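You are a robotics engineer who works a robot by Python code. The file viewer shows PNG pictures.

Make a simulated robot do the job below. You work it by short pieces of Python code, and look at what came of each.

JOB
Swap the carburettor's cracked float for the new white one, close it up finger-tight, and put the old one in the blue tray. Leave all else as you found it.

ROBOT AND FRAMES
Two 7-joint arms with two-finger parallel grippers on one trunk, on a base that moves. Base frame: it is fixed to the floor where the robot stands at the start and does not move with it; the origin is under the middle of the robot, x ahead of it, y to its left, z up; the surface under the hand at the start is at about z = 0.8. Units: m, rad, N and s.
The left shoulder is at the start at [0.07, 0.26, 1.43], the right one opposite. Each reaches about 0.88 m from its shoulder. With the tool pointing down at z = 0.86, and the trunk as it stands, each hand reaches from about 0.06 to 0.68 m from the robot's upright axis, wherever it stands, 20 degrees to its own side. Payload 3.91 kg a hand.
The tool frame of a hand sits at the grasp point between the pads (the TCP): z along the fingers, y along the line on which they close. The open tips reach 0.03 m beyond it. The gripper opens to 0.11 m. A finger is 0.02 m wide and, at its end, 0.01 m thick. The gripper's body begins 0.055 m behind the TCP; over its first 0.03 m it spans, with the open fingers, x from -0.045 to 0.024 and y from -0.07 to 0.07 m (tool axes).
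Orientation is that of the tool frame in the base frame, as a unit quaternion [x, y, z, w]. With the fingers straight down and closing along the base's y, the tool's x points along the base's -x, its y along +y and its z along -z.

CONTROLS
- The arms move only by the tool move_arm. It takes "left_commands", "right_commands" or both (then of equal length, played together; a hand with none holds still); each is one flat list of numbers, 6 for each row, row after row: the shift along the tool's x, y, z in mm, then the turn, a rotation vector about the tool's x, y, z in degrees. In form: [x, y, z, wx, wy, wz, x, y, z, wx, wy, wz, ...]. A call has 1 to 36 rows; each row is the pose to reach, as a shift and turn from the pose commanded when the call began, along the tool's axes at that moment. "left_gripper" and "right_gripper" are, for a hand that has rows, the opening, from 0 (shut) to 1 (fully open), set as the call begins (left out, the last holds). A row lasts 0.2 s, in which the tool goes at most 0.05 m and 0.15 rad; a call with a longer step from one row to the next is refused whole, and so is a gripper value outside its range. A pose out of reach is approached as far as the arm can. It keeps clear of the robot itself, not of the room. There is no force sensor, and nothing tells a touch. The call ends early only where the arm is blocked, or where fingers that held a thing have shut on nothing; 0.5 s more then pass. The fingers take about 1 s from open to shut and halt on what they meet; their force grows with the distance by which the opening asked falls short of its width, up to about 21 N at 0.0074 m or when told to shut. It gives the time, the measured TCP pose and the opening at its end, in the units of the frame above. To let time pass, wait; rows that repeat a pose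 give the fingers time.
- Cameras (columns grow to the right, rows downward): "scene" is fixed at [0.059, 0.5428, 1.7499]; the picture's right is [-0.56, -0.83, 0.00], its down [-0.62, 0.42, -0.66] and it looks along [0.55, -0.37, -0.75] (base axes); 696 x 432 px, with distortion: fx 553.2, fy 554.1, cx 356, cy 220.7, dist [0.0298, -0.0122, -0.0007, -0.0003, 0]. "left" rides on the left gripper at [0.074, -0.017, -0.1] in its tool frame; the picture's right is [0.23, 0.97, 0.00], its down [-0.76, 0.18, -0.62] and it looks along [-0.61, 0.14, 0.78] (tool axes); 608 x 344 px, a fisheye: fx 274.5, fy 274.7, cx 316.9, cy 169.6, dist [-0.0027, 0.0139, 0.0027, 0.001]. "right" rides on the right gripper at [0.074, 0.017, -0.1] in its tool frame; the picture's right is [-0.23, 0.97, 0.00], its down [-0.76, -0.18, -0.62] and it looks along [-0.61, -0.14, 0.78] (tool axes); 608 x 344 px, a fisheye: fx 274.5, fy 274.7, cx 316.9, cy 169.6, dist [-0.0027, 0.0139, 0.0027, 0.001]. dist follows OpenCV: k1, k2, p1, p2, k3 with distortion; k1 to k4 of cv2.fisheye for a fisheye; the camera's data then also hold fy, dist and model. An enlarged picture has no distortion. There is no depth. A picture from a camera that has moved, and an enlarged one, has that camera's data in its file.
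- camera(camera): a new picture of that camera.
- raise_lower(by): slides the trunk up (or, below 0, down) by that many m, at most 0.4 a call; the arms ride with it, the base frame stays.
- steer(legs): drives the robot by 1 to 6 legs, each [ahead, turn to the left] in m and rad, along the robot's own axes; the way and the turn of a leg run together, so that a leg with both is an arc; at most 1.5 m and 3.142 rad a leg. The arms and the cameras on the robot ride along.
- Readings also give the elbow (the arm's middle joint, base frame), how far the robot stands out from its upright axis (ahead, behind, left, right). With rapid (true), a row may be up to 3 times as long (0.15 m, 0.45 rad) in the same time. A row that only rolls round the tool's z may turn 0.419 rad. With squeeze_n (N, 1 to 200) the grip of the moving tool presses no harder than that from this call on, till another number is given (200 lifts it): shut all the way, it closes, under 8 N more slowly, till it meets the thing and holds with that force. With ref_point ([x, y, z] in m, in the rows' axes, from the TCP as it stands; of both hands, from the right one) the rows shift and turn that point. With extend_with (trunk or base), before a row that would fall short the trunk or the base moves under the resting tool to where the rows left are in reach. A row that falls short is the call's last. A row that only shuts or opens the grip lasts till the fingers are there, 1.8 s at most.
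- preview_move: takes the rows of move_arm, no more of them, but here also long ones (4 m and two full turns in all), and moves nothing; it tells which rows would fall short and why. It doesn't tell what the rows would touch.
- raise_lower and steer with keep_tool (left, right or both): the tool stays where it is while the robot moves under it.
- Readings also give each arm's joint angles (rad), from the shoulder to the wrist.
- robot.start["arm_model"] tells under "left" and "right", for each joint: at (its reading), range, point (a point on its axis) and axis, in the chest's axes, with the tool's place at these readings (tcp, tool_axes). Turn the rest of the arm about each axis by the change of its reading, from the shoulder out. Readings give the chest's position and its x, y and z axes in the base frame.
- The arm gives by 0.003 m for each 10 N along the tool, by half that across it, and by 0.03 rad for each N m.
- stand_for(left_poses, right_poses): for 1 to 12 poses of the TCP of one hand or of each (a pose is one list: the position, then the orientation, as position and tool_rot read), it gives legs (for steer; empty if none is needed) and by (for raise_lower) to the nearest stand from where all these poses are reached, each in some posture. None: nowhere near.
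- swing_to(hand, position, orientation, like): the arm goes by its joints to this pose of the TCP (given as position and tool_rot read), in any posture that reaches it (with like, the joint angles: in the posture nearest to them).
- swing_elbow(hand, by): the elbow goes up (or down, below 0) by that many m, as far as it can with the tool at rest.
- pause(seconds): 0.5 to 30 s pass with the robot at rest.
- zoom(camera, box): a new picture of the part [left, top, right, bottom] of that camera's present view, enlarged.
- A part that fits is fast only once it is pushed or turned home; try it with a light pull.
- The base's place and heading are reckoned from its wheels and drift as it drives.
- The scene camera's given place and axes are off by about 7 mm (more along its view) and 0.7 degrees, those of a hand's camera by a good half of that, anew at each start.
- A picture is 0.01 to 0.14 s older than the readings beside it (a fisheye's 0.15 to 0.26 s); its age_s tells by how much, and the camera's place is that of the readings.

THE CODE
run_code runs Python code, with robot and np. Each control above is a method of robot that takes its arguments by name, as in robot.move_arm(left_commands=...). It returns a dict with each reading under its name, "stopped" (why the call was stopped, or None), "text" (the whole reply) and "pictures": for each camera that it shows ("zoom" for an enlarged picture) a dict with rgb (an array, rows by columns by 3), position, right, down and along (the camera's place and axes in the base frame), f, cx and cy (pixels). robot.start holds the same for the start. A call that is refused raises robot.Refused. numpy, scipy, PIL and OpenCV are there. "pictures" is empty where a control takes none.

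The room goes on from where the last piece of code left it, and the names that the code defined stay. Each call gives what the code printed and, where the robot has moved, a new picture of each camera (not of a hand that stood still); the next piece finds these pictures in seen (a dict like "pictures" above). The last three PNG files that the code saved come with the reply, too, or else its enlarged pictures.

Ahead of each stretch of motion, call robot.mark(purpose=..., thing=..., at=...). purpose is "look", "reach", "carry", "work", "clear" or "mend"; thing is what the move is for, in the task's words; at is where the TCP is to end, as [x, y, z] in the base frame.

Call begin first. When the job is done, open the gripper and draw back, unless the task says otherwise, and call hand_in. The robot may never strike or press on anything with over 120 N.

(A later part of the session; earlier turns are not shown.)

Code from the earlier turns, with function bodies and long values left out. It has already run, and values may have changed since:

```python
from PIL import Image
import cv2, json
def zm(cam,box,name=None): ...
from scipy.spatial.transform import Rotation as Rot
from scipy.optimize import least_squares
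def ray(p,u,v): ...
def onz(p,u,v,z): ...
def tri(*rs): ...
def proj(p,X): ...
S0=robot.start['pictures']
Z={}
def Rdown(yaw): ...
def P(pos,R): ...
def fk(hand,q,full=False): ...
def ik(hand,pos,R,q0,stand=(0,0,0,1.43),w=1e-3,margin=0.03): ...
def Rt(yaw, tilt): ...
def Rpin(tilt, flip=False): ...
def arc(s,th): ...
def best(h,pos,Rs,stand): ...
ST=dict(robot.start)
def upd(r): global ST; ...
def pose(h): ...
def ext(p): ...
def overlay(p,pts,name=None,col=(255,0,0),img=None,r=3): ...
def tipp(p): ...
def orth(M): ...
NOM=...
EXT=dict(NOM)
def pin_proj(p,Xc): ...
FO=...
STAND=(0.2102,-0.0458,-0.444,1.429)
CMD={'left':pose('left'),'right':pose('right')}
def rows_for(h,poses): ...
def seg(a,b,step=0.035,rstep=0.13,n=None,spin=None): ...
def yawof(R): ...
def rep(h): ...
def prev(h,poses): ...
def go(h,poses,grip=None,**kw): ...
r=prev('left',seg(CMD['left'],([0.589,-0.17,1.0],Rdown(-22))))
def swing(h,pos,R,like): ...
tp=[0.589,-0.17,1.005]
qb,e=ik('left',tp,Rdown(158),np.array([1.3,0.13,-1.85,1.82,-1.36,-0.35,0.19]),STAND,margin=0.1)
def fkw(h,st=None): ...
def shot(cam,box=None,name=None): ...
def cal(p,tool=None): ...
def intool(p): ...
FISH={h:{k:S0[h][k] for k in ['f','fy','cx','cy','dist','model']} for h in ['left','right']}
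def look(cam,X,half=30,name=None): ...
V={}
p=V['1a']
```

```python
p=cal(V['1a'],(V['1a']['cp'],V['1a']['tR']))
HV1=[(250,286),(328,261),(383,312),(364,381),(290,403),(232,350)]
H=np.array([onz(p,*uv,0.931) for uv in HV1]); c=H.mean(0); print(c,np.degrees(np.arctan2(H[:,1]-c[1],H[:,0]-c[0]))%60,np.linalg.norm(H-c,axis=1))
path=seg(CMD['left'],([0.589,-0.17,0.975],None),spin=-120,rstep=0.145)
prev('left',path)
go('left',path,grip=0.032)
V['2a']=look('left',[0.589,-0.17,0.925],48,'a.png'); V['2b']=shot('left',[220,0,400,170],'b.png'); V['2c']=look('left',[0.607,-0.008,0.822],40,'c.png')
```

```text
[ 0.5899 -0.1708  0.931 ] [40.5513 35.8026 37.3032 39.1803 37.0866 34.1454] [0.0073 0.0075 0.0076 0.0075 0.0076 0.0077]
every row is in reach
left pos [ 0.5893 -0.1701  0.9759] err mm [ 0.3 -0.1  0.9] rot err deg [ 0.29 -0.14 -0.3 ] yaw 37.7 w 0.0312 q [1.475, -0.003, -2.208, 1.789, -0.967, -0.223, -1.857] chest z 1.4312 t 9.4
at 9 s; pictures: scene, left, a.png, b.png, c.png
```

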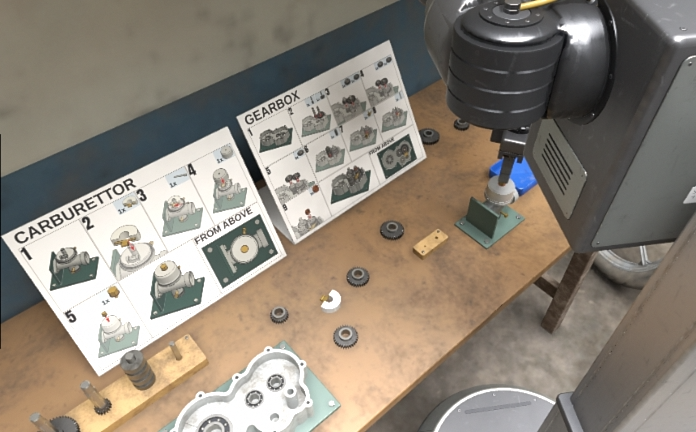

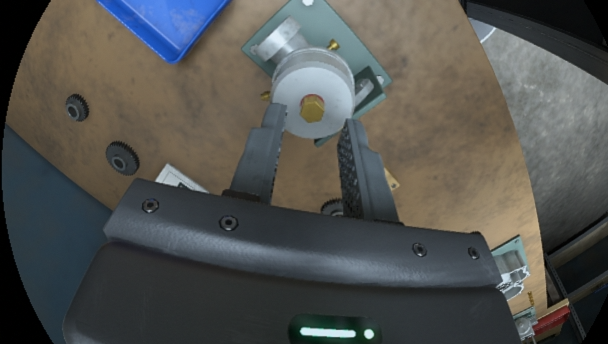

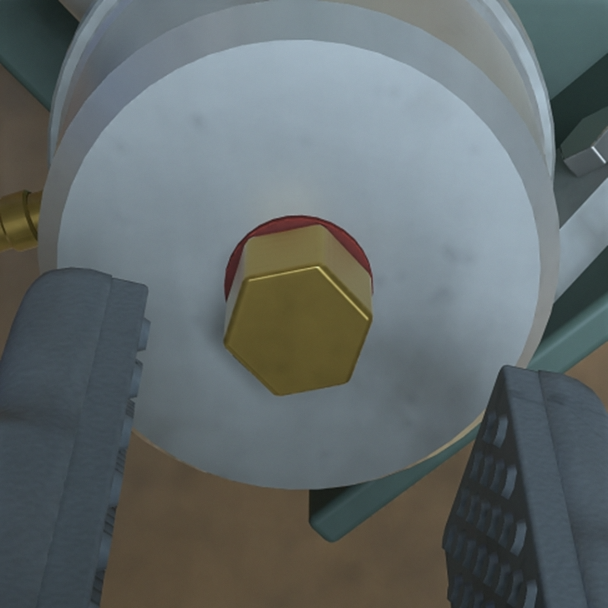

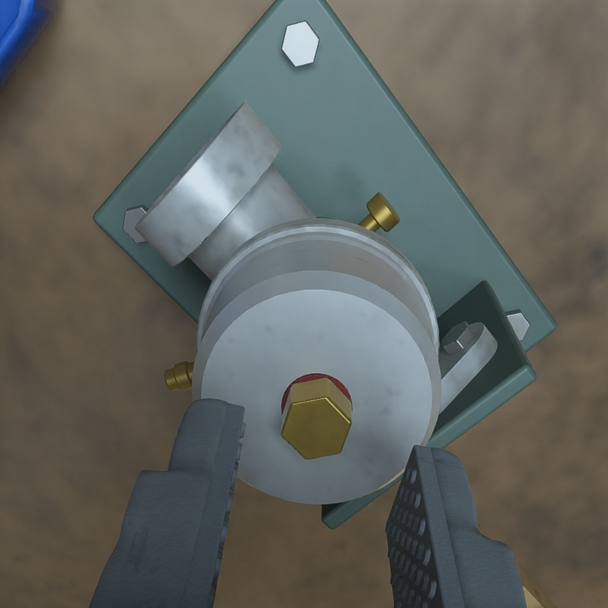

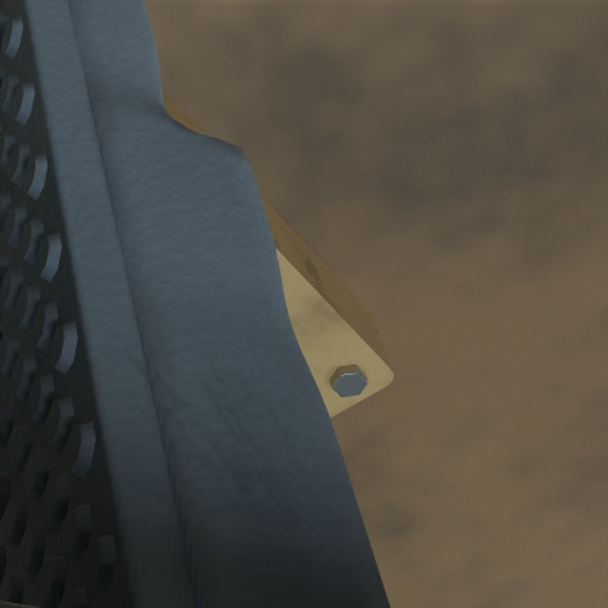

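```python
from scipy.ndimage import map_coordinates, gaussian_filter
def fuse(p):
    pos=(p['tp']+p['vp']+0.5*p['fk'][0])/2.5
    R=Rot.from_quat([p['tR'].as_quat(),p['vR'].as_quat(),p['fk'][1].as_quat()]).mean([1,1,0.4]); return pos,R
def addmeta(p,cam):
    p['cam']=cam; p['t']=0.0
    if cam!='scene':
        st=robot.start; p['tp']=np.array(st[cam+'_position']); p['tR']=Rot.from_quat(st[cam+'_tool_rot']); p['fk']=fkw(cam,st); p['w']=st[cam+'_gripper_width']
        Rc=orth(np.stack([p['right'],p['down'],p['along']],1)); RT=Rc@NOM[cam][1].T
        p['vp'],p['vR']=np.array(p['position'])-RT@NOM[cam][0],Rot.from_matrix(RT)
for k in Z: Z[k]=dict(Z[k]); addmeta(Z[k],{'s':'scene','l':'left','r':'right'}[k[0]])
def edges(p,pts2,nrm,rng=6,thr=1.5,sig=1.0,sign=0):
    im=p['rgb'].astype(float); s=np.arange(-rng,rng+0.01,0.25); out=[]
    ch=[gaussian_filter(im[...,c],sig) for c in range(3)]
    for (u,v),n in zip(pts2,nrm):
        if not(rng+2<u<im.shape[1]-rng-2 and rng+2<v<im.shape[0]-rng-2): out.append((np.nan,np.nan)); continue
        pr=np.stack([np.mean([map_coordinates(c,[v+s*n[1]+k*n[0],u+s*n[0]-k*n[1]],order=1) for k in(-1.5,-.5,.5,1.5)],0) for c in ch])
        g3=gaussian_filter(np.gradient(pr,0.25,axis=1),(0,2)); g=np.linalg.norm(g3,axis=0) if sign==0 else sign*g3.sum(0)/1.7
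        i=np.argmax(g)
        out.append((u+s[i]*n[0],v+s[i]*n[1]) if g[i]>thr and 1<i<len(s)-2 else (np.nan,np.nan))
    return np.array(out)
def ell_edges(p,seedpts,rng=5,n=90,keep=None,tol=1.0):
    (cx,cy),(a,b),an=cv2.fitEllipse(np.array(seedpts,np.float32))
    for it in range(2):
        t=np.linspace(0,2*np.pi,n,endpoint=False); A=np.radians(an); Rm=np.array([[np.cos(A),-np.sin(A)],[np.sin(A),np.cos(A)]])
        pts=np.stack([a/2*np.cos(t),b/2*np.sin(t)],1)@Rm.T+[cx,cy]; nr=np.stack([np.cos(t)/a,np.sin(t)/b],1)@Rm.T; nr/=np.linalg.norm(nr,axis=1)[:,None]
        e=edges(p,pts,nr,rng if it==0 else 3); ok=~np.isnan(e[:,0])
        if keep: ok&=np.array([keep(*x) for x in pts])
        if it==1: ok&=np.linalg.norm(np.nan_to_num(e-pts),axis=1)<tol
        (cx,cy),(a,b),an=cv2.fitEllipse(e[ok].astype(np.float32))
    return e[ok]
OBS=[]; COBS=[]; FOBS=[]
def ob(p,**kw):
    for k,uv in kw.items(): OBS.append((p,k,np.array(uv,float)))
ob(Z['r_blk'],big=(202.5,354.5),small=(336,312),scr1=(148,401),scr2=(409,265))
ob(Z['l_blk'],big=(231.5,239.5),small=(399,261.5),scr1=(163,280),scr2=(466,221))
ob(Z['r_carb2'],pNL=(359,191),pNR=(64,299)); ob(Z['l_carb'],pNL=(519,401),pFL=(552,533),hex0=(257,439))
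ob(Z['r_carb'],hex0=(331,403.5))
ob(Z['s_carb'],hex0=(332,93),pNR=(432,318))
ob(Z['s_carb2'],pNL=(403,347),pNR=(547,235),pFL=(289.5,262),big=(172,331.5),small=(119.5,370),scr1=(180.5,302),scr2=(111,395))
ob(V['1a'],hex0=(307.5,333)); ob(V['1b'],pFL=(101,228.5),pFR=(464.5,107)); ob(V['1c'],big=(388,328),small=(240.5,378),scr1=(420.5,264),scr2=(204,441))
ob(V['2a'],hex0=(298,331.5)); ob(V['2b'],pNR=(300.5,44.5)); ob(V['2c'],scr2=(350,384))
COBS.append((V['1a'],'bowl0',ell_edges(V['1a'],[(305,27),(57,270),(556,270),(305,512),(125,105),(480,100),(130,447)])))
COBS.append((V['2a'],'bowl0',ell_edges(V['2a'],[(298,40),(57,250),(540,270),(298,489),(125,110),(470,105)],keep=lambda u,v:v<262 or (u>500 and v<350))))
COBS.append((Z['r_carb'],'bowl0',ell_edges(Z['r_carb'],[(163,423),(215,320),(300,264),(400,258),(446,315),(400,415),(320,478),(240,498)],keep=lambda u,v:(u-430)*(-0.62)+(v-275)*(-0.78)>0)))
for h in FO:
    for k,s,uv in FO[h]: FOBS.append((Z[k],s,np.array(uv,float)))
FOBS+=[(V['2a'],(1,-1),np.array([149.5,285.])),(V['2a'],(1,1),np.array([502,364.])),(V['2a'],(-1,1),np.array([441.5,543.]))]
PT={}; CI={'bowl0':np.array([0.589,-0.17,0.918,0.026])}; STA={}
def BA(verbose=True):
    global EXT,SC,FG
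    keys=sorted({(p['cam'],p['t']) for p,_,_ in OBS+COBS if p['cam']!='scene'})
    pri={}
    for p,_,_ in OBS+COBS:
        if p['cam']!='scene': pri[(p['cam'],p['t'])]=fuse(p)
    names=sorted({k for _,k,_ in OBS}); cn=sorted({k for _,k,_ in COBS})
    for n in names:
        if n not in PT: PT[n]=tri(*[ray(p,*uv) for p,k,uv in OBS if k==n])[0]
    x0=np.r_[np.zeros(6*3+3),9.6,0.3,np.zeros(6*len(keys)),np.concatenate([PT[n] for n in names])*1000,np.concatenate([CI[n] for n in cn])*1000]
    rod=lambda v:cv2.Rodrigues(np.radians(v))[0]
    s0=S0['scene']; Rs0=orth(np.stack([s0['right'],s0['down'],s0['along']],1)); priM={k:pri[k][1].as_matrix() for k in keys}
    def unpack(x):
        E={h:(NOM[h][0]+x[6*i:6*i+3]/1000,rod(x[6*i+3:6*i+6])@NOM[h][1]) for i,h in enumerate(['left','right'])}
        Ro=rod(np.array([0,0,x[20]])); to=np.array([x[18],x[19],0])/1000
        cams={'scene':(Ro@(s0['position']+x[12:15]/1000)+to,Ro@rod(x[15:18])@Rs0)}; T={}
        for i,k in enumerate(keys):
            d=x[23+6*i:29+6*i]; t=pri[k][0]+d[:3]/1000; R=rod(d[3:])@priM[k]
            if k[1]==0: t=Ro@t+to; R=Ro@R
            T[k]=(t,R); cams[k]=(t+R@E[k[0]][0],R@E[k[0]][1])
        o=23+6*len(keys); Pn={n:x[o+3*i:o+3*i+3]/1000 for i,n in enumerate(names)}; o+=3*len(names)
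        Cn={n:x[o+4*i:o+4*i+4]/1000 for i,n in enumerate(cn)}
        return E,cams,T,Pn,Cn
    ck=lambda p:'scene' if p['cam']=='scene' else (p['cam'],p['t'])
    def f(x,show=False):
        E,cams,T,Pn,Cn=unpack(x)
        r=[x[0:3]/2.5,x[3:6]/0.25,x[6:9]/2.5,x[9:12]/0.25,x[12:15]/6,x[15:18]/0.5,x[18:20]/4,x[20:21]/0.4,[(x[21]-9.6)/0.5,(x[22]-0.3)/0.4]]
        d=x[23:23+6*len(keys)].reshape(-1,6); r.append((d/[.5,.5,.5,.05,.05,.05]).ravel())
        for p,k,uv in OBS:
            t,R=cams[ck(p)]; e=pin_proj(p,((Pn[k]-t)@R)[None])[0]-uv; r.append(e/0.9)
            if show and np.abs(e).max()>2: print('  res',ck(p),k,e.round(1))
        for p,k,uvs in COBS:
            t,R=cams[ck(p)]; D=np.c_[(uvs-[p['cx'],p['cy']])/p['f'],np.ones(len(uvs))]@R.T; c=Cn[k]; lam=(c[2]-t[2])/D[:,2]; X=t+D*lam[:,None]
            e=(np.linalg.norm(X[:,:2]-c[:2],axis=1)-c[3])*p['f']/lam; r.append(e/0.5*np.sqrt(12/len(uvs)))
            if show and e.std()>0.6: print('  circ',ck(p),k,len(uvs),e.std().round(2))
        for p,(sx,sy),uv in FOBS:
            t,R=E[p['cam']]; X=np.array([sx*x[21]/1000,sy*(p['w']/2+x[22]/1000),0.03]); e=pin_proj(p,((X-t)@R)[None])[0]-uv; r.append(e/2.5)
            if show and np.abs(e).max()>3: print('  fing',ck(p),sx,sy,e.round(1))
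        return np.concatenate(r)
    s=least_squares(f,x0,loss='soft_l1',f_scale=2.0); E,cams,T,Pn,Cn=unpack(s.x); f(s.x,verbose)
    sd=np.sqrt(np.diag(np.linalg.inv(s.jac.T@s.jac)))
    EXT=E; PT.update(Pn); CI.update(Cn); STA.update({k:(t,Rot.from_matrix(R)) for k,(t,R) in T.items()}); SC=cams['scene']; FG=s.x[21:23]
    if verbose:
        print('L',s.x[:6].round(2),sd[:6].round(2));print('R',s.x[6:12].round(2),sd[6:12].round(2));print('S',s.x[12:18].round(2),'odo',s.x[18:21].round(2),'fing',s.x[21:23].round(2))
        for i,k in enumerate(keys): print(k,s.x[23+6*i:29+6*i].round(2),T[k][0])
        o=23+6*len(keys)
        for i,n in enumerate(names): print(n,Pn[n],sd[o+3*i:o+3*i+3].round(2))
        for n in cn: print(n,Cn[n])
def cal(p,tool=None):
    q=dict(p)
    if p['cam']=='scene': q['position']=SC[0]; q['right'],q['down'],q['along']=SC[1].T; return q
    tp,tR=tool if tool is not None else STA.get((p['cam'],p['t']),None) or fuse(p); t,Rc=EXT[p['cam']]
    M=tR.as_matrix()@Rc; q['position']=tp+tR.apply(t); q['right'],q['down'],q['along']=M.T
    return q
BA()
for k,HV in [('1a',HV1),('2a',[(244,280),(321,264),(372,318),(350,382),(277,396),(224,343)])]:
    H=np.array([onz(cal(V[k]),*uv,PT['hex0'][2]) for uv in HV]); c=H.mean(0); print(c,(np.degrees(np.arctan2(H[:,1]-c[1],H[:,0]-c[0]))%60).mean(),np.linalg.norm(H-c,axis=1))
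```

```text
res ('left', 9.4) scr2 [ 2.8 -0.4]
  fing ('left', 9.4) -1 1 [ 1.3 -8.5]
code20:91: RuntimeWarning: invalid value encountered in sqrt
  sd=np.sqrt(np.diag(np.linalg.inv(s.jac.T@s.jac)))
L [ 0.33  0.13 -4.87 -0.29  0.12 -0.64] [0.38 0.28 0.45 0.07 0.11 0.09]
R [ 1.03  0.83 -0.53  0.27  0.48  0.25] [0.47 0.29 0.47 0.08 0.16 0.08]
S [ 4.54  2.49 -2.56  0.32  0.01  0.36] odo [ 0.89  5.81 -0.45] fing [9.71 0.81]
('left', 0.0) [ 0.21  0.02 -0.4   0.01 -0.01  0.  ] [0.629  0.0914 1.061 ]
('left', 6.0) [ 0.17 -0.02  0.32  0.02 -0.02 -0.17] [ 0.5892 -0.1694  1.0048]
('left', 9.4) [-0.19 -0.05  0.23  0.02  0.02  3.23] [ 0.5885 -0.1699  0.9756]
('right', 0.0) [-0.23  0.04 -0.14 -0.02  0.02  0.  ] [ 0.5119 -0.3476  1.0765]
big [ 0.6114 -0.0248  0.8157] [0.55 0.52 0.93]
hex0 [ 0.5892 -0.1702  0.9279] [0.38 0.39 0.64]
pFL [ 0.6176 -0.1044  0.8089] [0.49 0.51 1.05]
pFR [ 0.6934 -0.1535  1.3713] [nan nan nan]
pNL [ 0.5454 -0.1132  0.8094] [0.51 0.52 0.9 ]
pNR [ 0.5584 -0.2224  0.8091] [0.56 0.45 1.05]
scr1 [ 0.6222 -0.0386  0.8181] [0.53 0.51 0.92]
scr2 [0.5963 0.0245 0.8179] [0.65 0.58 0.94]
small [0.6069 0.0108 0.8159] [0.62 0.56 0.96]
bowl0 [ 0.5893 -0.1701  0.917   0.0261]
[ 0.5893 -0.1702  0.9279] 37.72988084505463 [0.0075 0.0076 0.0078 0.0077 0.0077 0.0079]
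[ 0.5892 -0.1702  0.9279] 36.65691811017408 [0.0079 0.0078 0.0077 0.008  0.0078 0.0078]
at 9 s; pictures: none, as the robot has not moved
```

```python
r=robot.camera(camera='left'); print(r.keys(), r['text'])
old=V['2a']
V['2a']=look('left',[0.589,-0.17,0.925],48,'a.png'); V['2b']=shot('left',[220,0,400,170],'b.png'); V['2c']=look('left',[0.607,-0.008,0.822],40,'c.png')
print(yawof(old['vR']),yawof(V['2a']['vR']),old['vp'],V['2a']['vp'],V['2b']['vp'])
```

```text
dict_keys(['stopped', 'text', 'taken', 'pictures']) taken
37.70228264162388 37.70228264162388 [ 0.5884 -0.1693  0.975 ] [ 0.5884 -0.1693  0.975 ] [ 0.5884 -0.1693  0.975 ]
at 9 s; pictures: a.png, b.png, c.png
```

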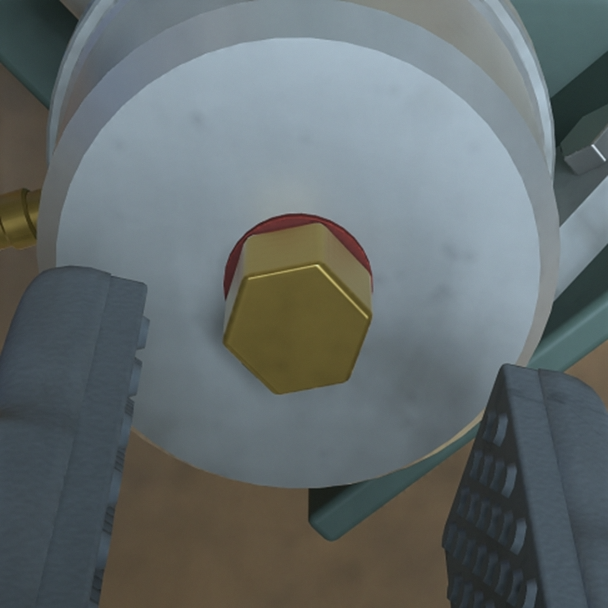

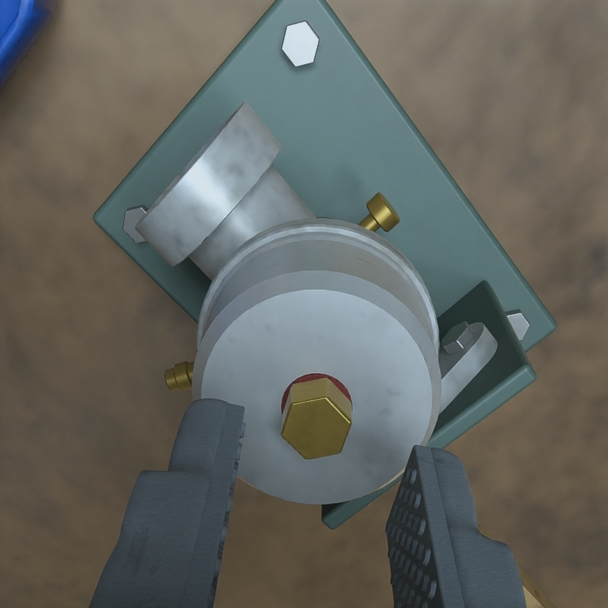

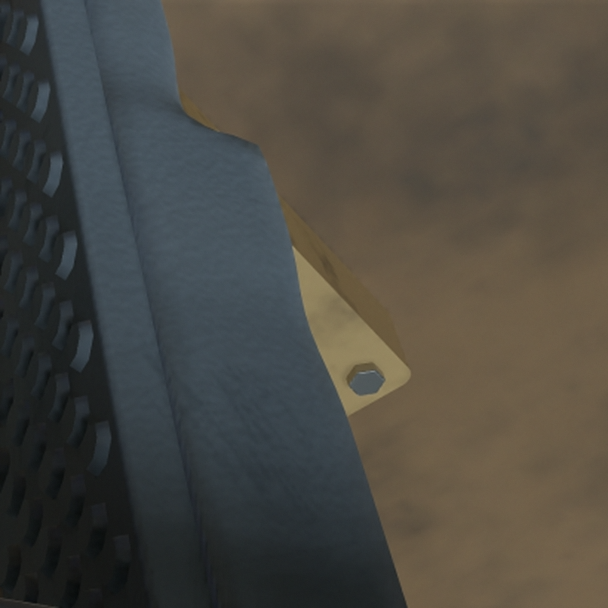

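```python
for p,k,uv in OBS:
    if k=='pFR': z=0.809
    else: z=PT[k][2]
    q=cal(p,fuse(p)) if p['cam']!='scene' else cal(p)
    print(p['cam'],p['t'],k,onz(q,*uv,z),onz(p,*uv,z), PT[k])
for k in ['1a','2a']:
    p=V[k]; print([yawof(R) for R in (p['tR'],p['vR'],p['fk'][1],fuse(p)[1])])
```

```text
right 0.0 big [ 0.6112 -0.0254  0.8157] [ 0.6141 -0.0207  0.8157] [ 0.6114 -0.0248  0.8157]
right 0.0 small [0.6065 0.0102 0.8159] [0.6093 0.0153 0.8159] [0.6069 0.0108 0.8159]
right 0.0 scr1 [ 0.6221 -0.0394  0.8181] [ 0.6251 -0.0347  0.8181] [ 0.6222 -0.0386  0.8181]
right 0.0 scr2 [0.5957 0.0239 0.8179] [0.5983 0.0291 0.8179] [0.5963 0.0245 0.8179]
left 0.0 big [ 0.6105 -0.0259  0.8157] [ 0.6098 -0.0271  0.8157] [ 0.6114 -0.0248  0.8157]
left 0.0 small [0.606  0.0097 0.8159] [0.6056 0.0082 0.8159] [0.6069 0.0108 0.8159]
left 0.0 scr1 [ 0.6213 -0.0397  0.8181] [ 0.6203 -0.0408  0.8181] [ 0.6222 -0.0386  0.8181]
left 0.0 scr2 [0.5949 0.0234 0.8179] [0.5948 0.0219 0.8179] [0.5963 0.0245 0.8179]
right 0.0 pNL [ 0.5457 -0.1145  0.8094] [ 0.5481 -0.1115  0.8094] [ 0.5454 -0.1132  0.8094]
right 0.0 pNR [ 0.56   -0.2237  0.8091] [ 0.5628 -0.2216  0.8091] [ 0.5584 -0.2224  0.8091]
left 0.0 pNL [ 0.5456 -0.1151  0.8094] [ 0.5446 -0.1147  0.8094] [ 0.5454 -0.1132  0.8094]
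left 0.0 pFL [ 0.617  -0.1055  0.8089] [ 0.6154 -0.106   0.8089] [ 0.6176 -0.1044  0.8089]
left 0.0 hex0 [ 0.5899 -0.1723  0.9279] [ 0.5874 -0.1702  0.9279] [ 0.5892 -0.1702  0.9279]
right 0.0 hex0 [ 0.59   -0.1712  0.9279] [ 0.5925 -0.1684  0.9279] [ 0.5892 -0.1702  0.9279]
scene 0.0 hex0 [ 0.5892 -0.1703  0.9279] [ 0.585  -0.1877  0.9279] [ 0.5892 -0.1702  0.9279]
scene 0.0 pNR [ 0.5587 -0.2224  0.8091] [ 0.554  -0.2403  0.8091] [ 0.5584 -0.2224  0.8091]
scene 0.0 pNL [ 0.5454 -0.1134  0.8094] [ 0.5402 -0.1301  0.8094] [ 0.5454 -0.1132  0.8094]
scene 0.0 pNR [ 0.5584 -0.222   0.8091] [ 0.5537 -0.24    0.8091] [ 0.5584 -0.2224  0.8091]
scene 0.0 pFL [ 0.6171 -0.105   0.8089] [ 0.6123 -0.1215  0.8089] [ 0.6176 -0.1044  0.8089]
scene 0.0 big [ 0.6114 -0.0247  0.8157] [ 0.6062 -0.0404  0.8157] [ 0.6114 -0.0248  0.8157]
scene 0.0 small [0.607  0.0109 0.8159] [ 0.6016 -0.0045  0.8159] [0.6069 0.0108 0.8159]
scene 0.0 scr1 [ 0.622  -0.0384  0.8181] [ 0.6169 -0.0542  0.8181] [ 0.6222 -0.0386  0.8181]
scene 0.0 scr2 [0.5965 0.0247 0.8179] [0.5909 0.0094 0.8179] [0.5963 0.0245 0.8179]
left 6.0 hex0 [ 0.5892 -0.1702  0.9279] [ 0.5899 -0.1679  0.9279] [ 0.5892 -0.1702  0.9279]
left 6.0 pFL [ 0.6174 -0.1043  0.8089] [ 0.6175 -0.1024  0.8089] [ 0.6176 -0.1044  0.8089]
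left 6.0 pFR [ 0.6322 -0.2135  0.809 ] [ 0.6309 -0.2101  0.809 ] [ 0.6934 -0.1535  1.3713]
left 6.0 big [ 0.6108 -0.025   0.8157] [ 0.6119 -0.0241  0.8157] [ 0.6114 -0.0248  0.8157]
left 6.0 small [0.606  0.0105 0.8159] [0.6075 0.0111 0.8159] [0.6069 0.0108 0.8159]
left 6.0 scr1 [ 0.6217 -0.0384  0.8181] [ 0.6225 -0.0376  0.8181] [ 0.6222 -0.0386  0.8181]
left 6.0 scr2 [0.5953 0.0242 0.8179] [0.5971 0.0247 0.8179] [0.5963 0.0245 0.8179]
left 9.4 hex0 [ 0.5894 -0.1703  0.9279] [ 0.5892 -0.1725  0.9279] [ 0.5892 -0.1702  0.9279]
left 9.4 pNR [ 0.5554 -0.2205  0.8091] [ 0.5566 -0.2209  0.8091] [ 0.5584 -0.2224  0.8091]
left 9.4 scr2 [0.6078 0.0233 0.8179] [0.6106 0.0171 0.8179] [0.5963 0.0245 0.8179]
[np.float64(157.9865237246149), np.float64(157.9568705296438), np.float64(157.92047132484618), np.float64(157.96315773134452)]
[np.float64(37.7033086333963), np.float64(37.70228264162388), np.float64(37.72999365173226), np.float64(37.707328615343236)]
at 9 s; pictures: none, as the robot has not moved
```

```python
print(V['2a']['age_s'],old['age_s'])
upd(robot.pause(seconds=0.5)); rep('left')
V['3a']=look('left',[0.589,-0.17,0.925],48,'a.png'); V['3b']=shot('left',[220,0,400,170],'b.png'); V['3c']=look('left',[0.607,-0.008,0.822],40,'c.png')
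print(V['3a']['vp'],V['3a']['age_s'])
```

```text
0.249 0.249
left pos [ 0.5893 -0.1701  0.976 ] err mm [ 0.3 -0.1  1. ] rot err deg [ 0.25 -0.03 -0.19] yaw 37.8 w 0.0312 q [1.475, -0.003, -2.208, 1.789, -0.967, -0.222, -1.855] chest z 1.4312 t 9.9
[ 0.5878 -0.1699  0.9747] 0.259
at 10 s; pictures: scene, a.png, b.png, c.png
```

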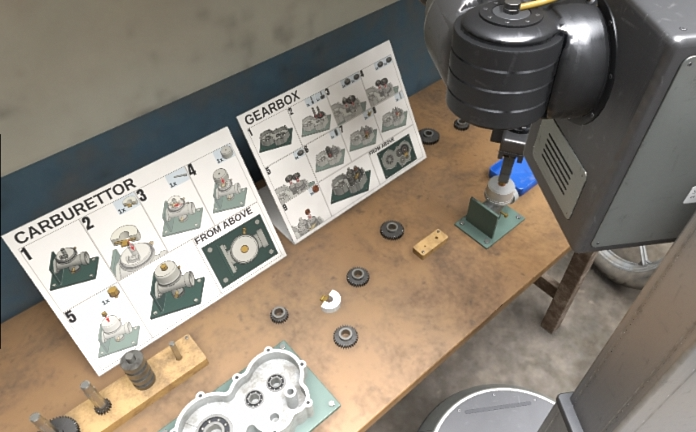

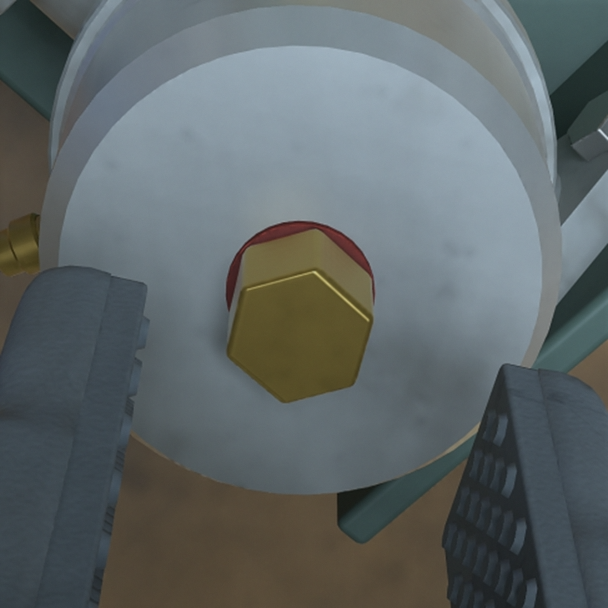

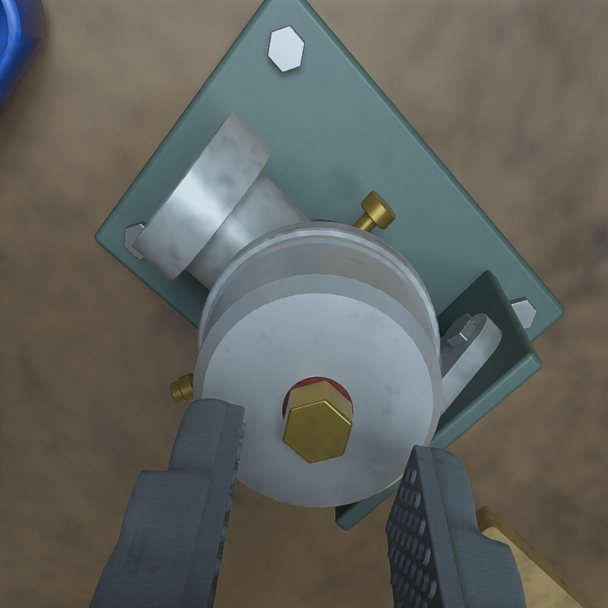

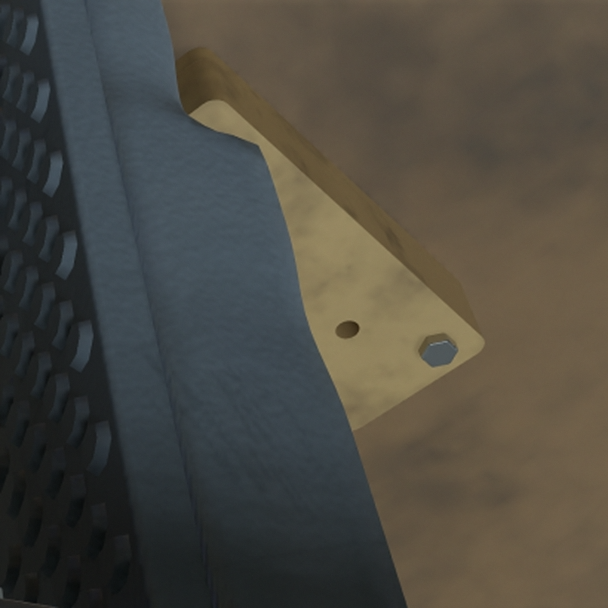

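```python
OBS=[o for o in OBS if o[0]['t']!=9.4 and o[1]!='pFR']; COBS=[o for o in COBS if o[0]['t']!=9.4]
FOBS=FOBS[:-1]
HV3=[(242,289),(317,268),(373,319),(355,386),(284,403),(227,355)]
ob(V['3a'],hex0=(300,338)); ob(V['3b'],pNR=(286,49)); ob(V['3c'],scr2=(438.5,354),small=(347,329.5))
COBS.append((V['3a'],'bowl0',ell_edges(V['3a'],[(298,46),(59,255),(542,275),(300,494),(125,117),(470,109)],keep=lambda u,v:v<262 or (u>500 and v<350))))
BA()
for k,HV in [('1a',HV1),('3a',HV3)]:
    H=np.array([onz(cal(V[k]),*uv,PT['hex0'][2]) for uv in HV]); c=H.mean(0); print(c,(np.degrees(np.arctan2(H[:,1]-c[1],H[:,0]-c[0]))%60).mean(),np.linalg.norm(H-c,axis=1))
V['s_tight']=look('scene',[0.585,-0.1877,0.925],30,'a.png')
```

```text
L [ 1.2   0.8  -4.37 -0.13 -0.26 -0.47] [0.35 0.23 0.46 0.05 0.09 0.08]
R [ 1.3   0.81 -0.17  0.26  0.31  0.26] [0.45 0.28 0.48 0.08 0.15 0.08]
S [ 0.72  0.88 -2.5   0.39 -0.22  0.4 ] odo [-1.25 -0.03  0.2 ] fing [9.69 0.76]
('left', 0.0) [-0.04  0.03  0.03 -0.    0.01 -0.  ] [0.6256 0.0928 1.0614]
('left', 6.0) [ 0.05  0.03  0.11 -0.01  0.    0.  ] [ 0.5891 -0.1694  1.0046]
('left', 9.9) [-0.03 -0.03  0.02  0.02 -0.01 -0.01] [ 0.5884 -0.1701  0.9753]
('right', 0.0) [ 0.01 -0.03 -0.14 -0.02  0.01  0.  ] [ 0.5141 -0.3476  1.0765]
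big [ 0.6104 -0.0241  0.8164] [0.45 0.51 0.89]
hex0 [ 0.5892 -0.1699  0.9289] [0.37 0.39 0.62]
pFL [ 0.6169 -0.1038  0.8101] [0.44 0.49 0.99]
pNL [ 0.5454 -0.1132  0.81  ] [0.47 0.51 0.87]
pNR [ 0.5598 -0.2221  0.8097] [0.47 0.44 1.02]
scr1 [ 0.6213 -0.0379  0.8188] [0.44 0.5  0.88]
scr2 [0.5949 0.0252 0.8185] [0.49 0.56 0.91]
small [0.6057 0.0115 0.8164] [0.48 0.55 0.9 ]
bowl0 [ 0.5893 -0.1699  0.9181  0.0259]
[ 0.5892 -0.17    0.9289] 37.77752258499112 [0.0074 0.0076 0.0078 0.0076 0.0077 0.0078]
[ 0.5892 -0.1699  0.9289] 37.53573481788205 [0.0079 0.0079 0.0078 0.008  0.0078 0.0078]
at 10 s; pictures: a.png
```

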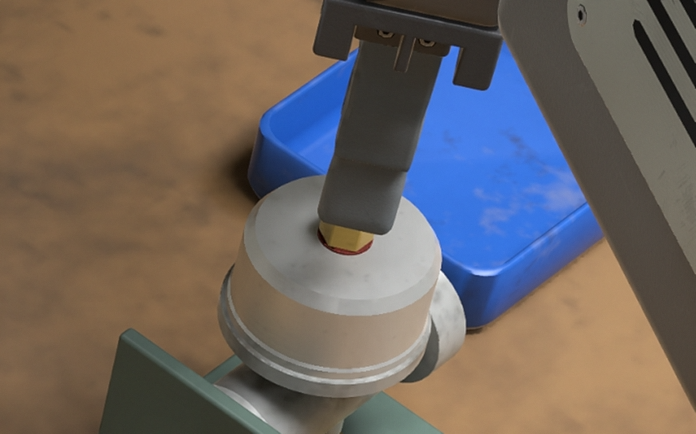

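```python
C0=np.array([0.5892,-0.1699])
def settle(): upd(robot.pause(seconds=0.5))
def at(xy,z): return np.array([xy[0],xy[1],z])
go('left',seg(CMD['left'],(at(C0+[0.0002,0],0.9505),Rdown(37.8)),step=0.009))
go('left',[CMD['left']],grip=0)
robot.mark(purpose='work',thing='unscrew the bowl bolt',at=[0.5892,-0.1699,0.9505])
def roll(h,deg,per=20,grip=None,**kw):
    n=int(np.ceil(abs(deg)/per-1e-9)); rows=[]
    for k in range(1,n+1): rows+=[0,0,0,0,0,-deg*k/n]
    a={h+'_commands':rows}
    if grip is not None: a[h+'_gripper']=grip/0.11
    r=upd(robot.move_arm(**a,**kw)); CMD[h]=(CMD[h][0],CMD[h][1]*Rot.from_euler('z',-deg,degrees=True))
    if r['stopped']: print('STOPPED',r['text'])
    rep(h); return r
V['4a']=look('left',at(C0,0.925),40,'a.png')
roll('left',90,per=12)
settle(); rep('left')
V['5a']=look('left',at(C0,0.925),55,'b.png'); V['5s']=look('scene',[0.585,-0.1877,0.925],30,'c.png')
```

```text
left pos [ 0.5889 -0.1703  0.9511] err mm [-0.5 -0.4  0.6] rot err deg [ 0.25 -0.03  0.01] yaw 37.8 w 0.0312 q [1.419, -0.002, -2.215, 1.728, -0.956, -0.246, -1.904] chest z 1.4302 t 11.0
left pos [ 0.5885 -0.1707  0.951 ] err mm [-0.9 -0.8  0.5] rot err deg [ 0.18 -0.18  0.27] yaw 38.1 w 0.013 q [1.417, -0.002, -2.215, 1.73, -0.956, -0.248, -1.904] chest z 1.4302 t 11.7
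left pos [ 0.5893 -0.1708  0.9512] err mm [-0.1 -0.9  0.7] rot err deg [0.2  0.16 0.15] yaw 127.9 w 0.013 q [1.267, 0.091, -1.96, 1.693, -1.192, -0.347, -0.442] chest z 1.4302 t 13.8
left pos [ 0.5893 -0.1708  0.9512] err mm [-0.1 -0.9  0.7] rot err deg [ 0.15  0.05 -0.01] yaw 127.8 w 0.013 q [1.267, 0.089, -1.962, 1.695, -1.192, -0.347, -0.442] chest z 1.4302 t 14.3
at 14 s; pictures: scene, left, a.png, b.png, c.png
```

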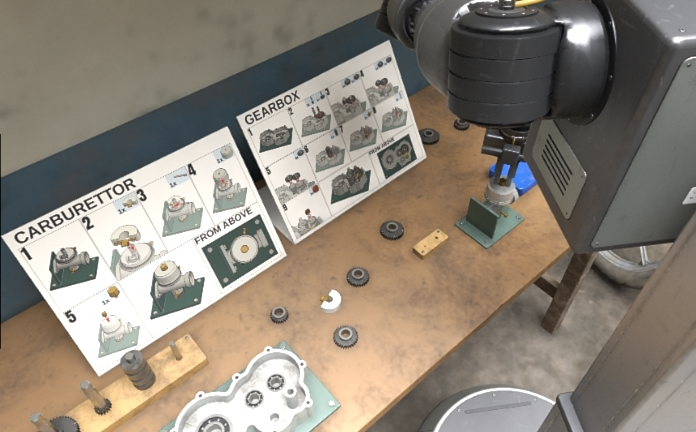

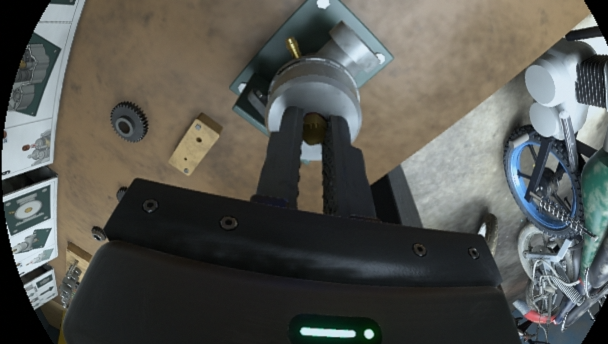

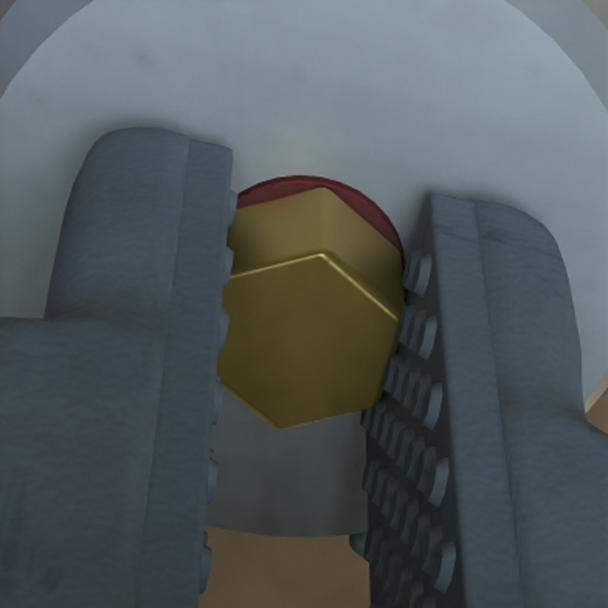

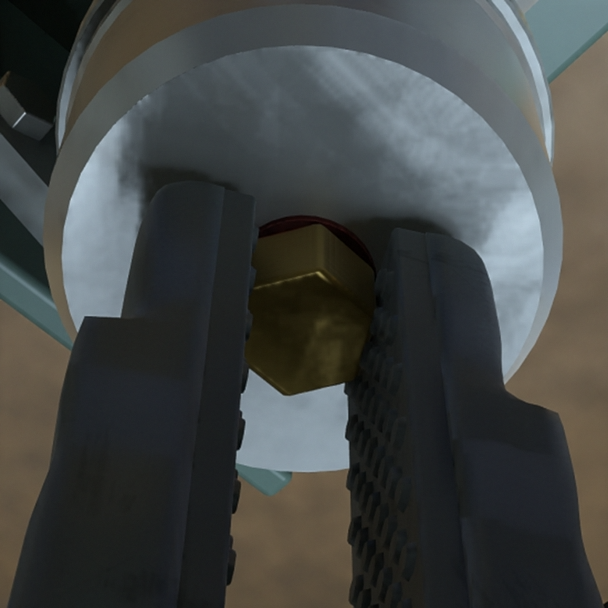

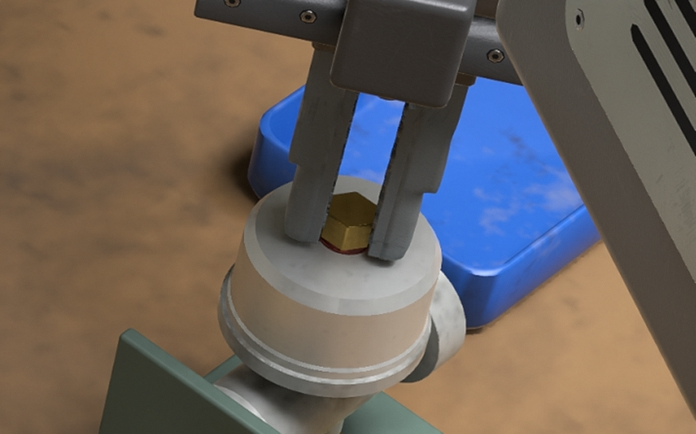

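```python
V['5b']=look('left',(PT['big']+PT['small'])/2,40); V['5c']=shot('left',[225,0,400,130])
roll('left',170,per=17)
settle(); rep('left')
V['6a']=look('left',at(C0,0.925),55,'b.png'); V['6s']=look('scene',[0.585,-0.1877,0.925],30,'c.png'); V['6c']=shot('left',[225,0,400,130],'a.png')
```

```text
left pos [ 0.5892 -0.1697  0.9502] err mm [-0.2  0.2 -0.3] rot err deg [-0.06 -0.1  -0.06] yaw -62.3 w 0.013 q [1.211, 0.112, -1.874, 1.686, -1.267, -0.394, 2.496] chest z 1.431 t 16.7
left pos [ 0.5892 -0.1697  0.9502] err mm [-0.2  0.2 -0.3] rot err deg [-0.06 -0.1  -0.16] yaw -62.4 w 0.013 q [1.211, 0.113, -1.874, 1.686, -1.267, -0.394, 2.494] chest z 1.431 t 17.2
at 17 s; pictures: scene, left, b.png, c.png, a.png
```

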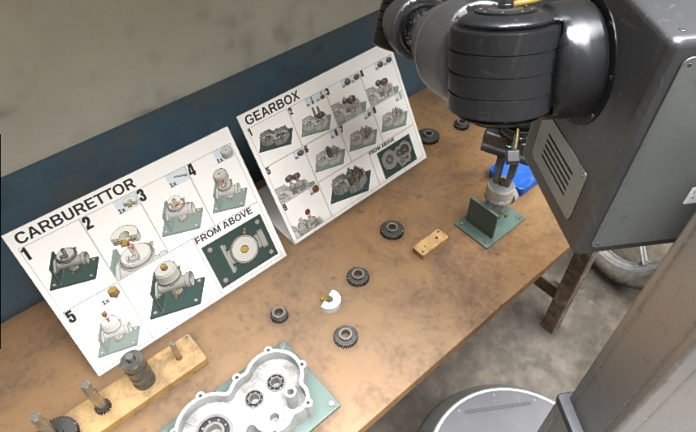

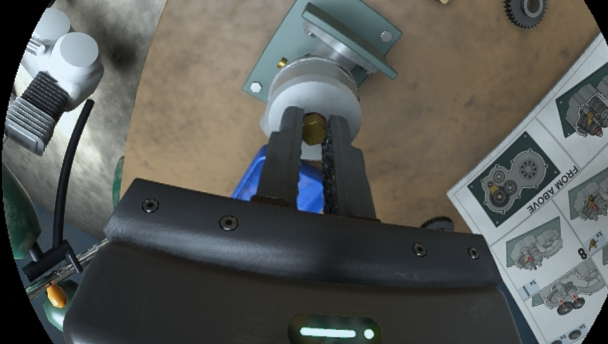

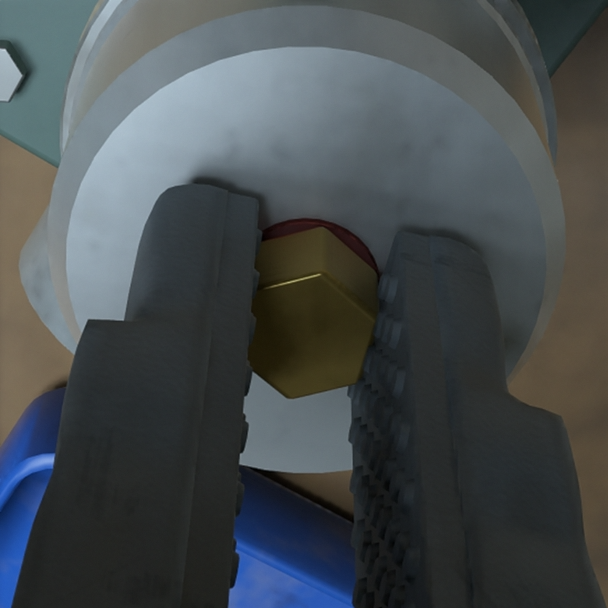

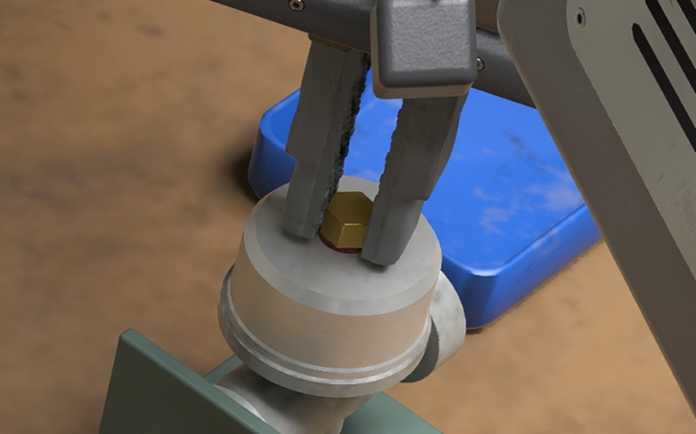

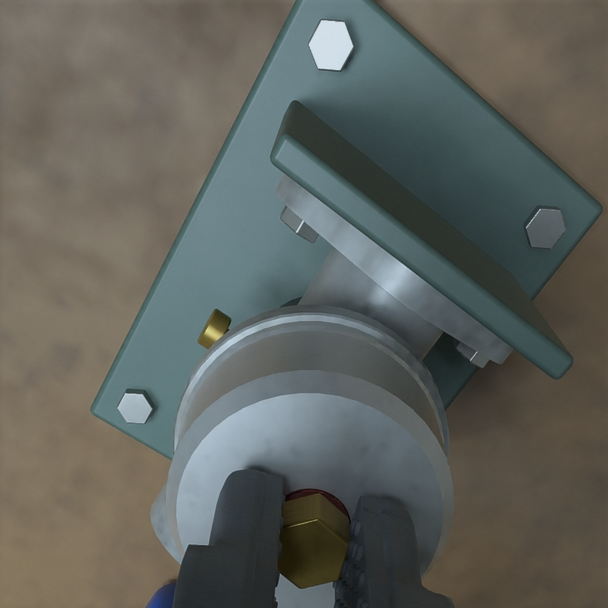

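```python
ob(V['6c'],pNL=(331,45),pFL=(545.5,229),pNR=(134.5,407.5))
go('left',[CMD['left']],grip=0.024)
roll('left',-300,per=23.5)
go('left',[CMD['left']],grip=0)
go('left',[(CMD['left'][0]+[0,0,0.002],Rot.from_euler('z',8,degrees=True)*CMD['left'][1])])
roll('left',292,per=19.5)
settle(); rep('left')
V['7a']=look('left',at(C0,0.925),55,'b.png'); V['7s']=look('scene',[0.585,-0.1877,0.925],30,'c.png')
Image.fromarray(np.hstack([V['5b']['rgb'],V['5c']['rgb']])).save('a.png')
```

```text
left pos [ 0.5894 -0.17    0.9501] err mm [ 0.  -0.1 -0.4] rot err deg [-0.06 -0.1  -0.16] yaw -62.4 w 0.024 q [1.211, 0.113, -1.874, 1.686, -1.267, -0.394, 2.494] chest z 1.431 t 17.7
left pos [ 0.588  -0.1694  0.95  ] err mm [-1.4  0.5 -0.5] rot err deg [-0.   -0.23 -0.09] yaw -2.3 w 0.024 q [1.435, -0.016, -2.253, 1.733, -0.915, -0.239, -2.594] chest z 1.4311 t 20.8
left pos [ 0.5885 -0.1699  0.9501] err mm [-0.9  0.  -0.4] rot err deg [-0.   -0.23 -0.09] yaw -2.3 w 0.0131 q [1.436, -0.014, -2.251, 1.735, -0.915, -0.239, -2.594] chest z 1.4311 t 21.4
left pos [ 0.5885 -0.1699  0.9502] err mm [-0.9  0.  -2.3] rot err deg [-0.23 -0.01  0.16] yaw 6.0 w 0.013 q [1.422, -0.002, -2.229, 1.733, -0.937, -0.248, -2.463] chest z 1.4303 t 22.1
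left pos [ 0.5901 -0.1699  0.9511] err mm [ 0.7  0.  -1.4] rot err deg [-0.   -0.   -0.06] yaw -62.3 w 0.013 q [1.215, 0.112, -1.874, 1.688, -1.269, -0.391, 2.499] chest z 1.4295 t 25.5
left pos [ 0.5901 -0.1699  0.9511] err mm [ 0.7  0.  -1.4] rot err deg [-0.   -0.   -0.06] yaw -62.3 w 0.013 q [1.215, 0.112, -1.874, 1.689, -1.269, -0.391, 2.499] chest z 1.4295 t 26.0
at 26 s; pictures: scene, b.png, c.png, a.png
```

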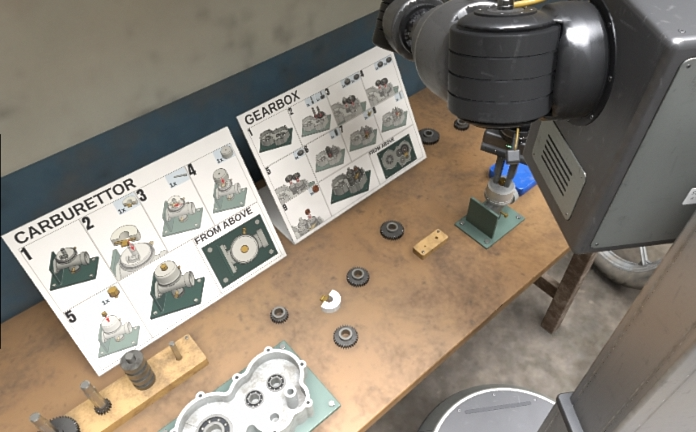

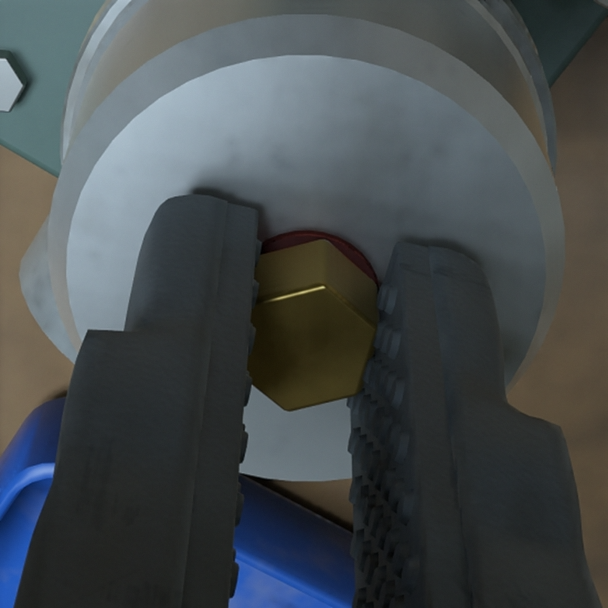

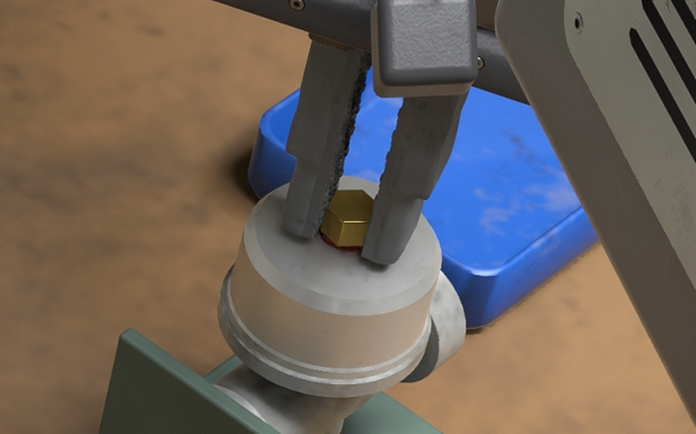

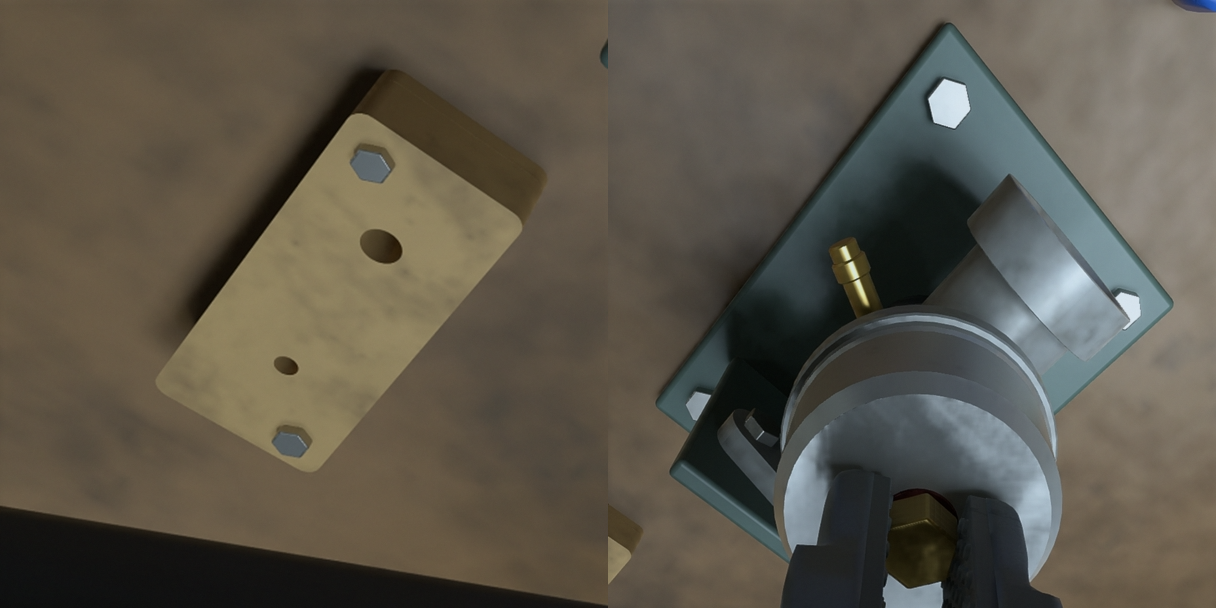

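```python
ob(V['5b'],big=(381,246),small=(286,366),scr1=(369.5,166.5),scr2=(289.5,443)); ob(V['5c'],pFR=(341,103.5)); ob(V['1b'],pFR=(464.5,107)); PT.pop('pFR',None)
go('left',[(at(CMD['left'][0],0.9518),CMD['left'][1])],grip=0.024)
roll('left',-300,per=23.5)
go('left',[CMD['left']],grip=0)
go('left',[(CMD['left'][0]+[0,0,0.003],Rot.from_euler('z',8,degrees=True)*CMD['left'][1])])
roll('left',292,per=19.5)
settle(); rep('left')
V['8a']=look('left',at(C0,0.925),55,'b.png'); V['8s']=look('scene',[0.585,-0.1877,0.925],30,'c.png')
```

```text
left pos [ 0.5903 -0.1702  0.951 ] err mm [ 0.9 -0.3 -0.8] rot err deg [-0.   -0.   -0.06] yaw -62.3 w 0.0239 q [1.215, 0.112, -1.874, 1.688, -1.269, -0.391, 2.498] chest z 1.4295 t 26.7
left pos [ 0.5885 -0.1702  0.952 ] err mm [-0.9 -0.3  0.2] rot err deg [-0.11  0.    0.02] yaw -2.2 w 0.0239 q [1.44, -0.016, -2.251, 1.74, -0.915, -0.237, -2.587] chest z 1.4304 t 29.8
left pos [ 0.5884 -0.1699  0.9516] err mm [-1.   0.  -0.2] rot err deg [-0.11  0.   -0.09] yaw -2.3 w 0.0128 q [1.44, -0.017, -2.253, 1.738, -0.915, -0.237, -2.588] chest z 1.4304 t 30.6
left pos [ 0.5884 -0.1701  0.9517] err mm [-1.  -0.2 -3.1] rot err deg [-0.11 -0.12  0.16] yaw 6.0 w 0.0128 q [1.428, -0.007, -2.229, 1.738, -0.939, -0.246, -2.452] chest z 1.4301 t 31.2
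left pos [ 0.5892 -0.1702  0.9528] err mm [-0.2 -0.3 -2. ] rot err deg [ 0.02  0.26 -0.06] yaw -62.3 w 0.0128 q [1.22, 0.112, -1.878, 1.689, -1.265, -0.382, 2.501] chest z 1.4294 t 34.7
left pos [ 0.5892 -0.1702  0.9528] err mm [-0.2 -0.3 -2. ] rot err deg [0.06 0.1  0.35] yaw -61.8 w 0.0128 q [1.22, 0.112, -1.878, 1.693, -1.267, -0.386, 2.508] chest z 1.4294 t 35.2
at 35 s; pictures: scene, b.png, c.png
```

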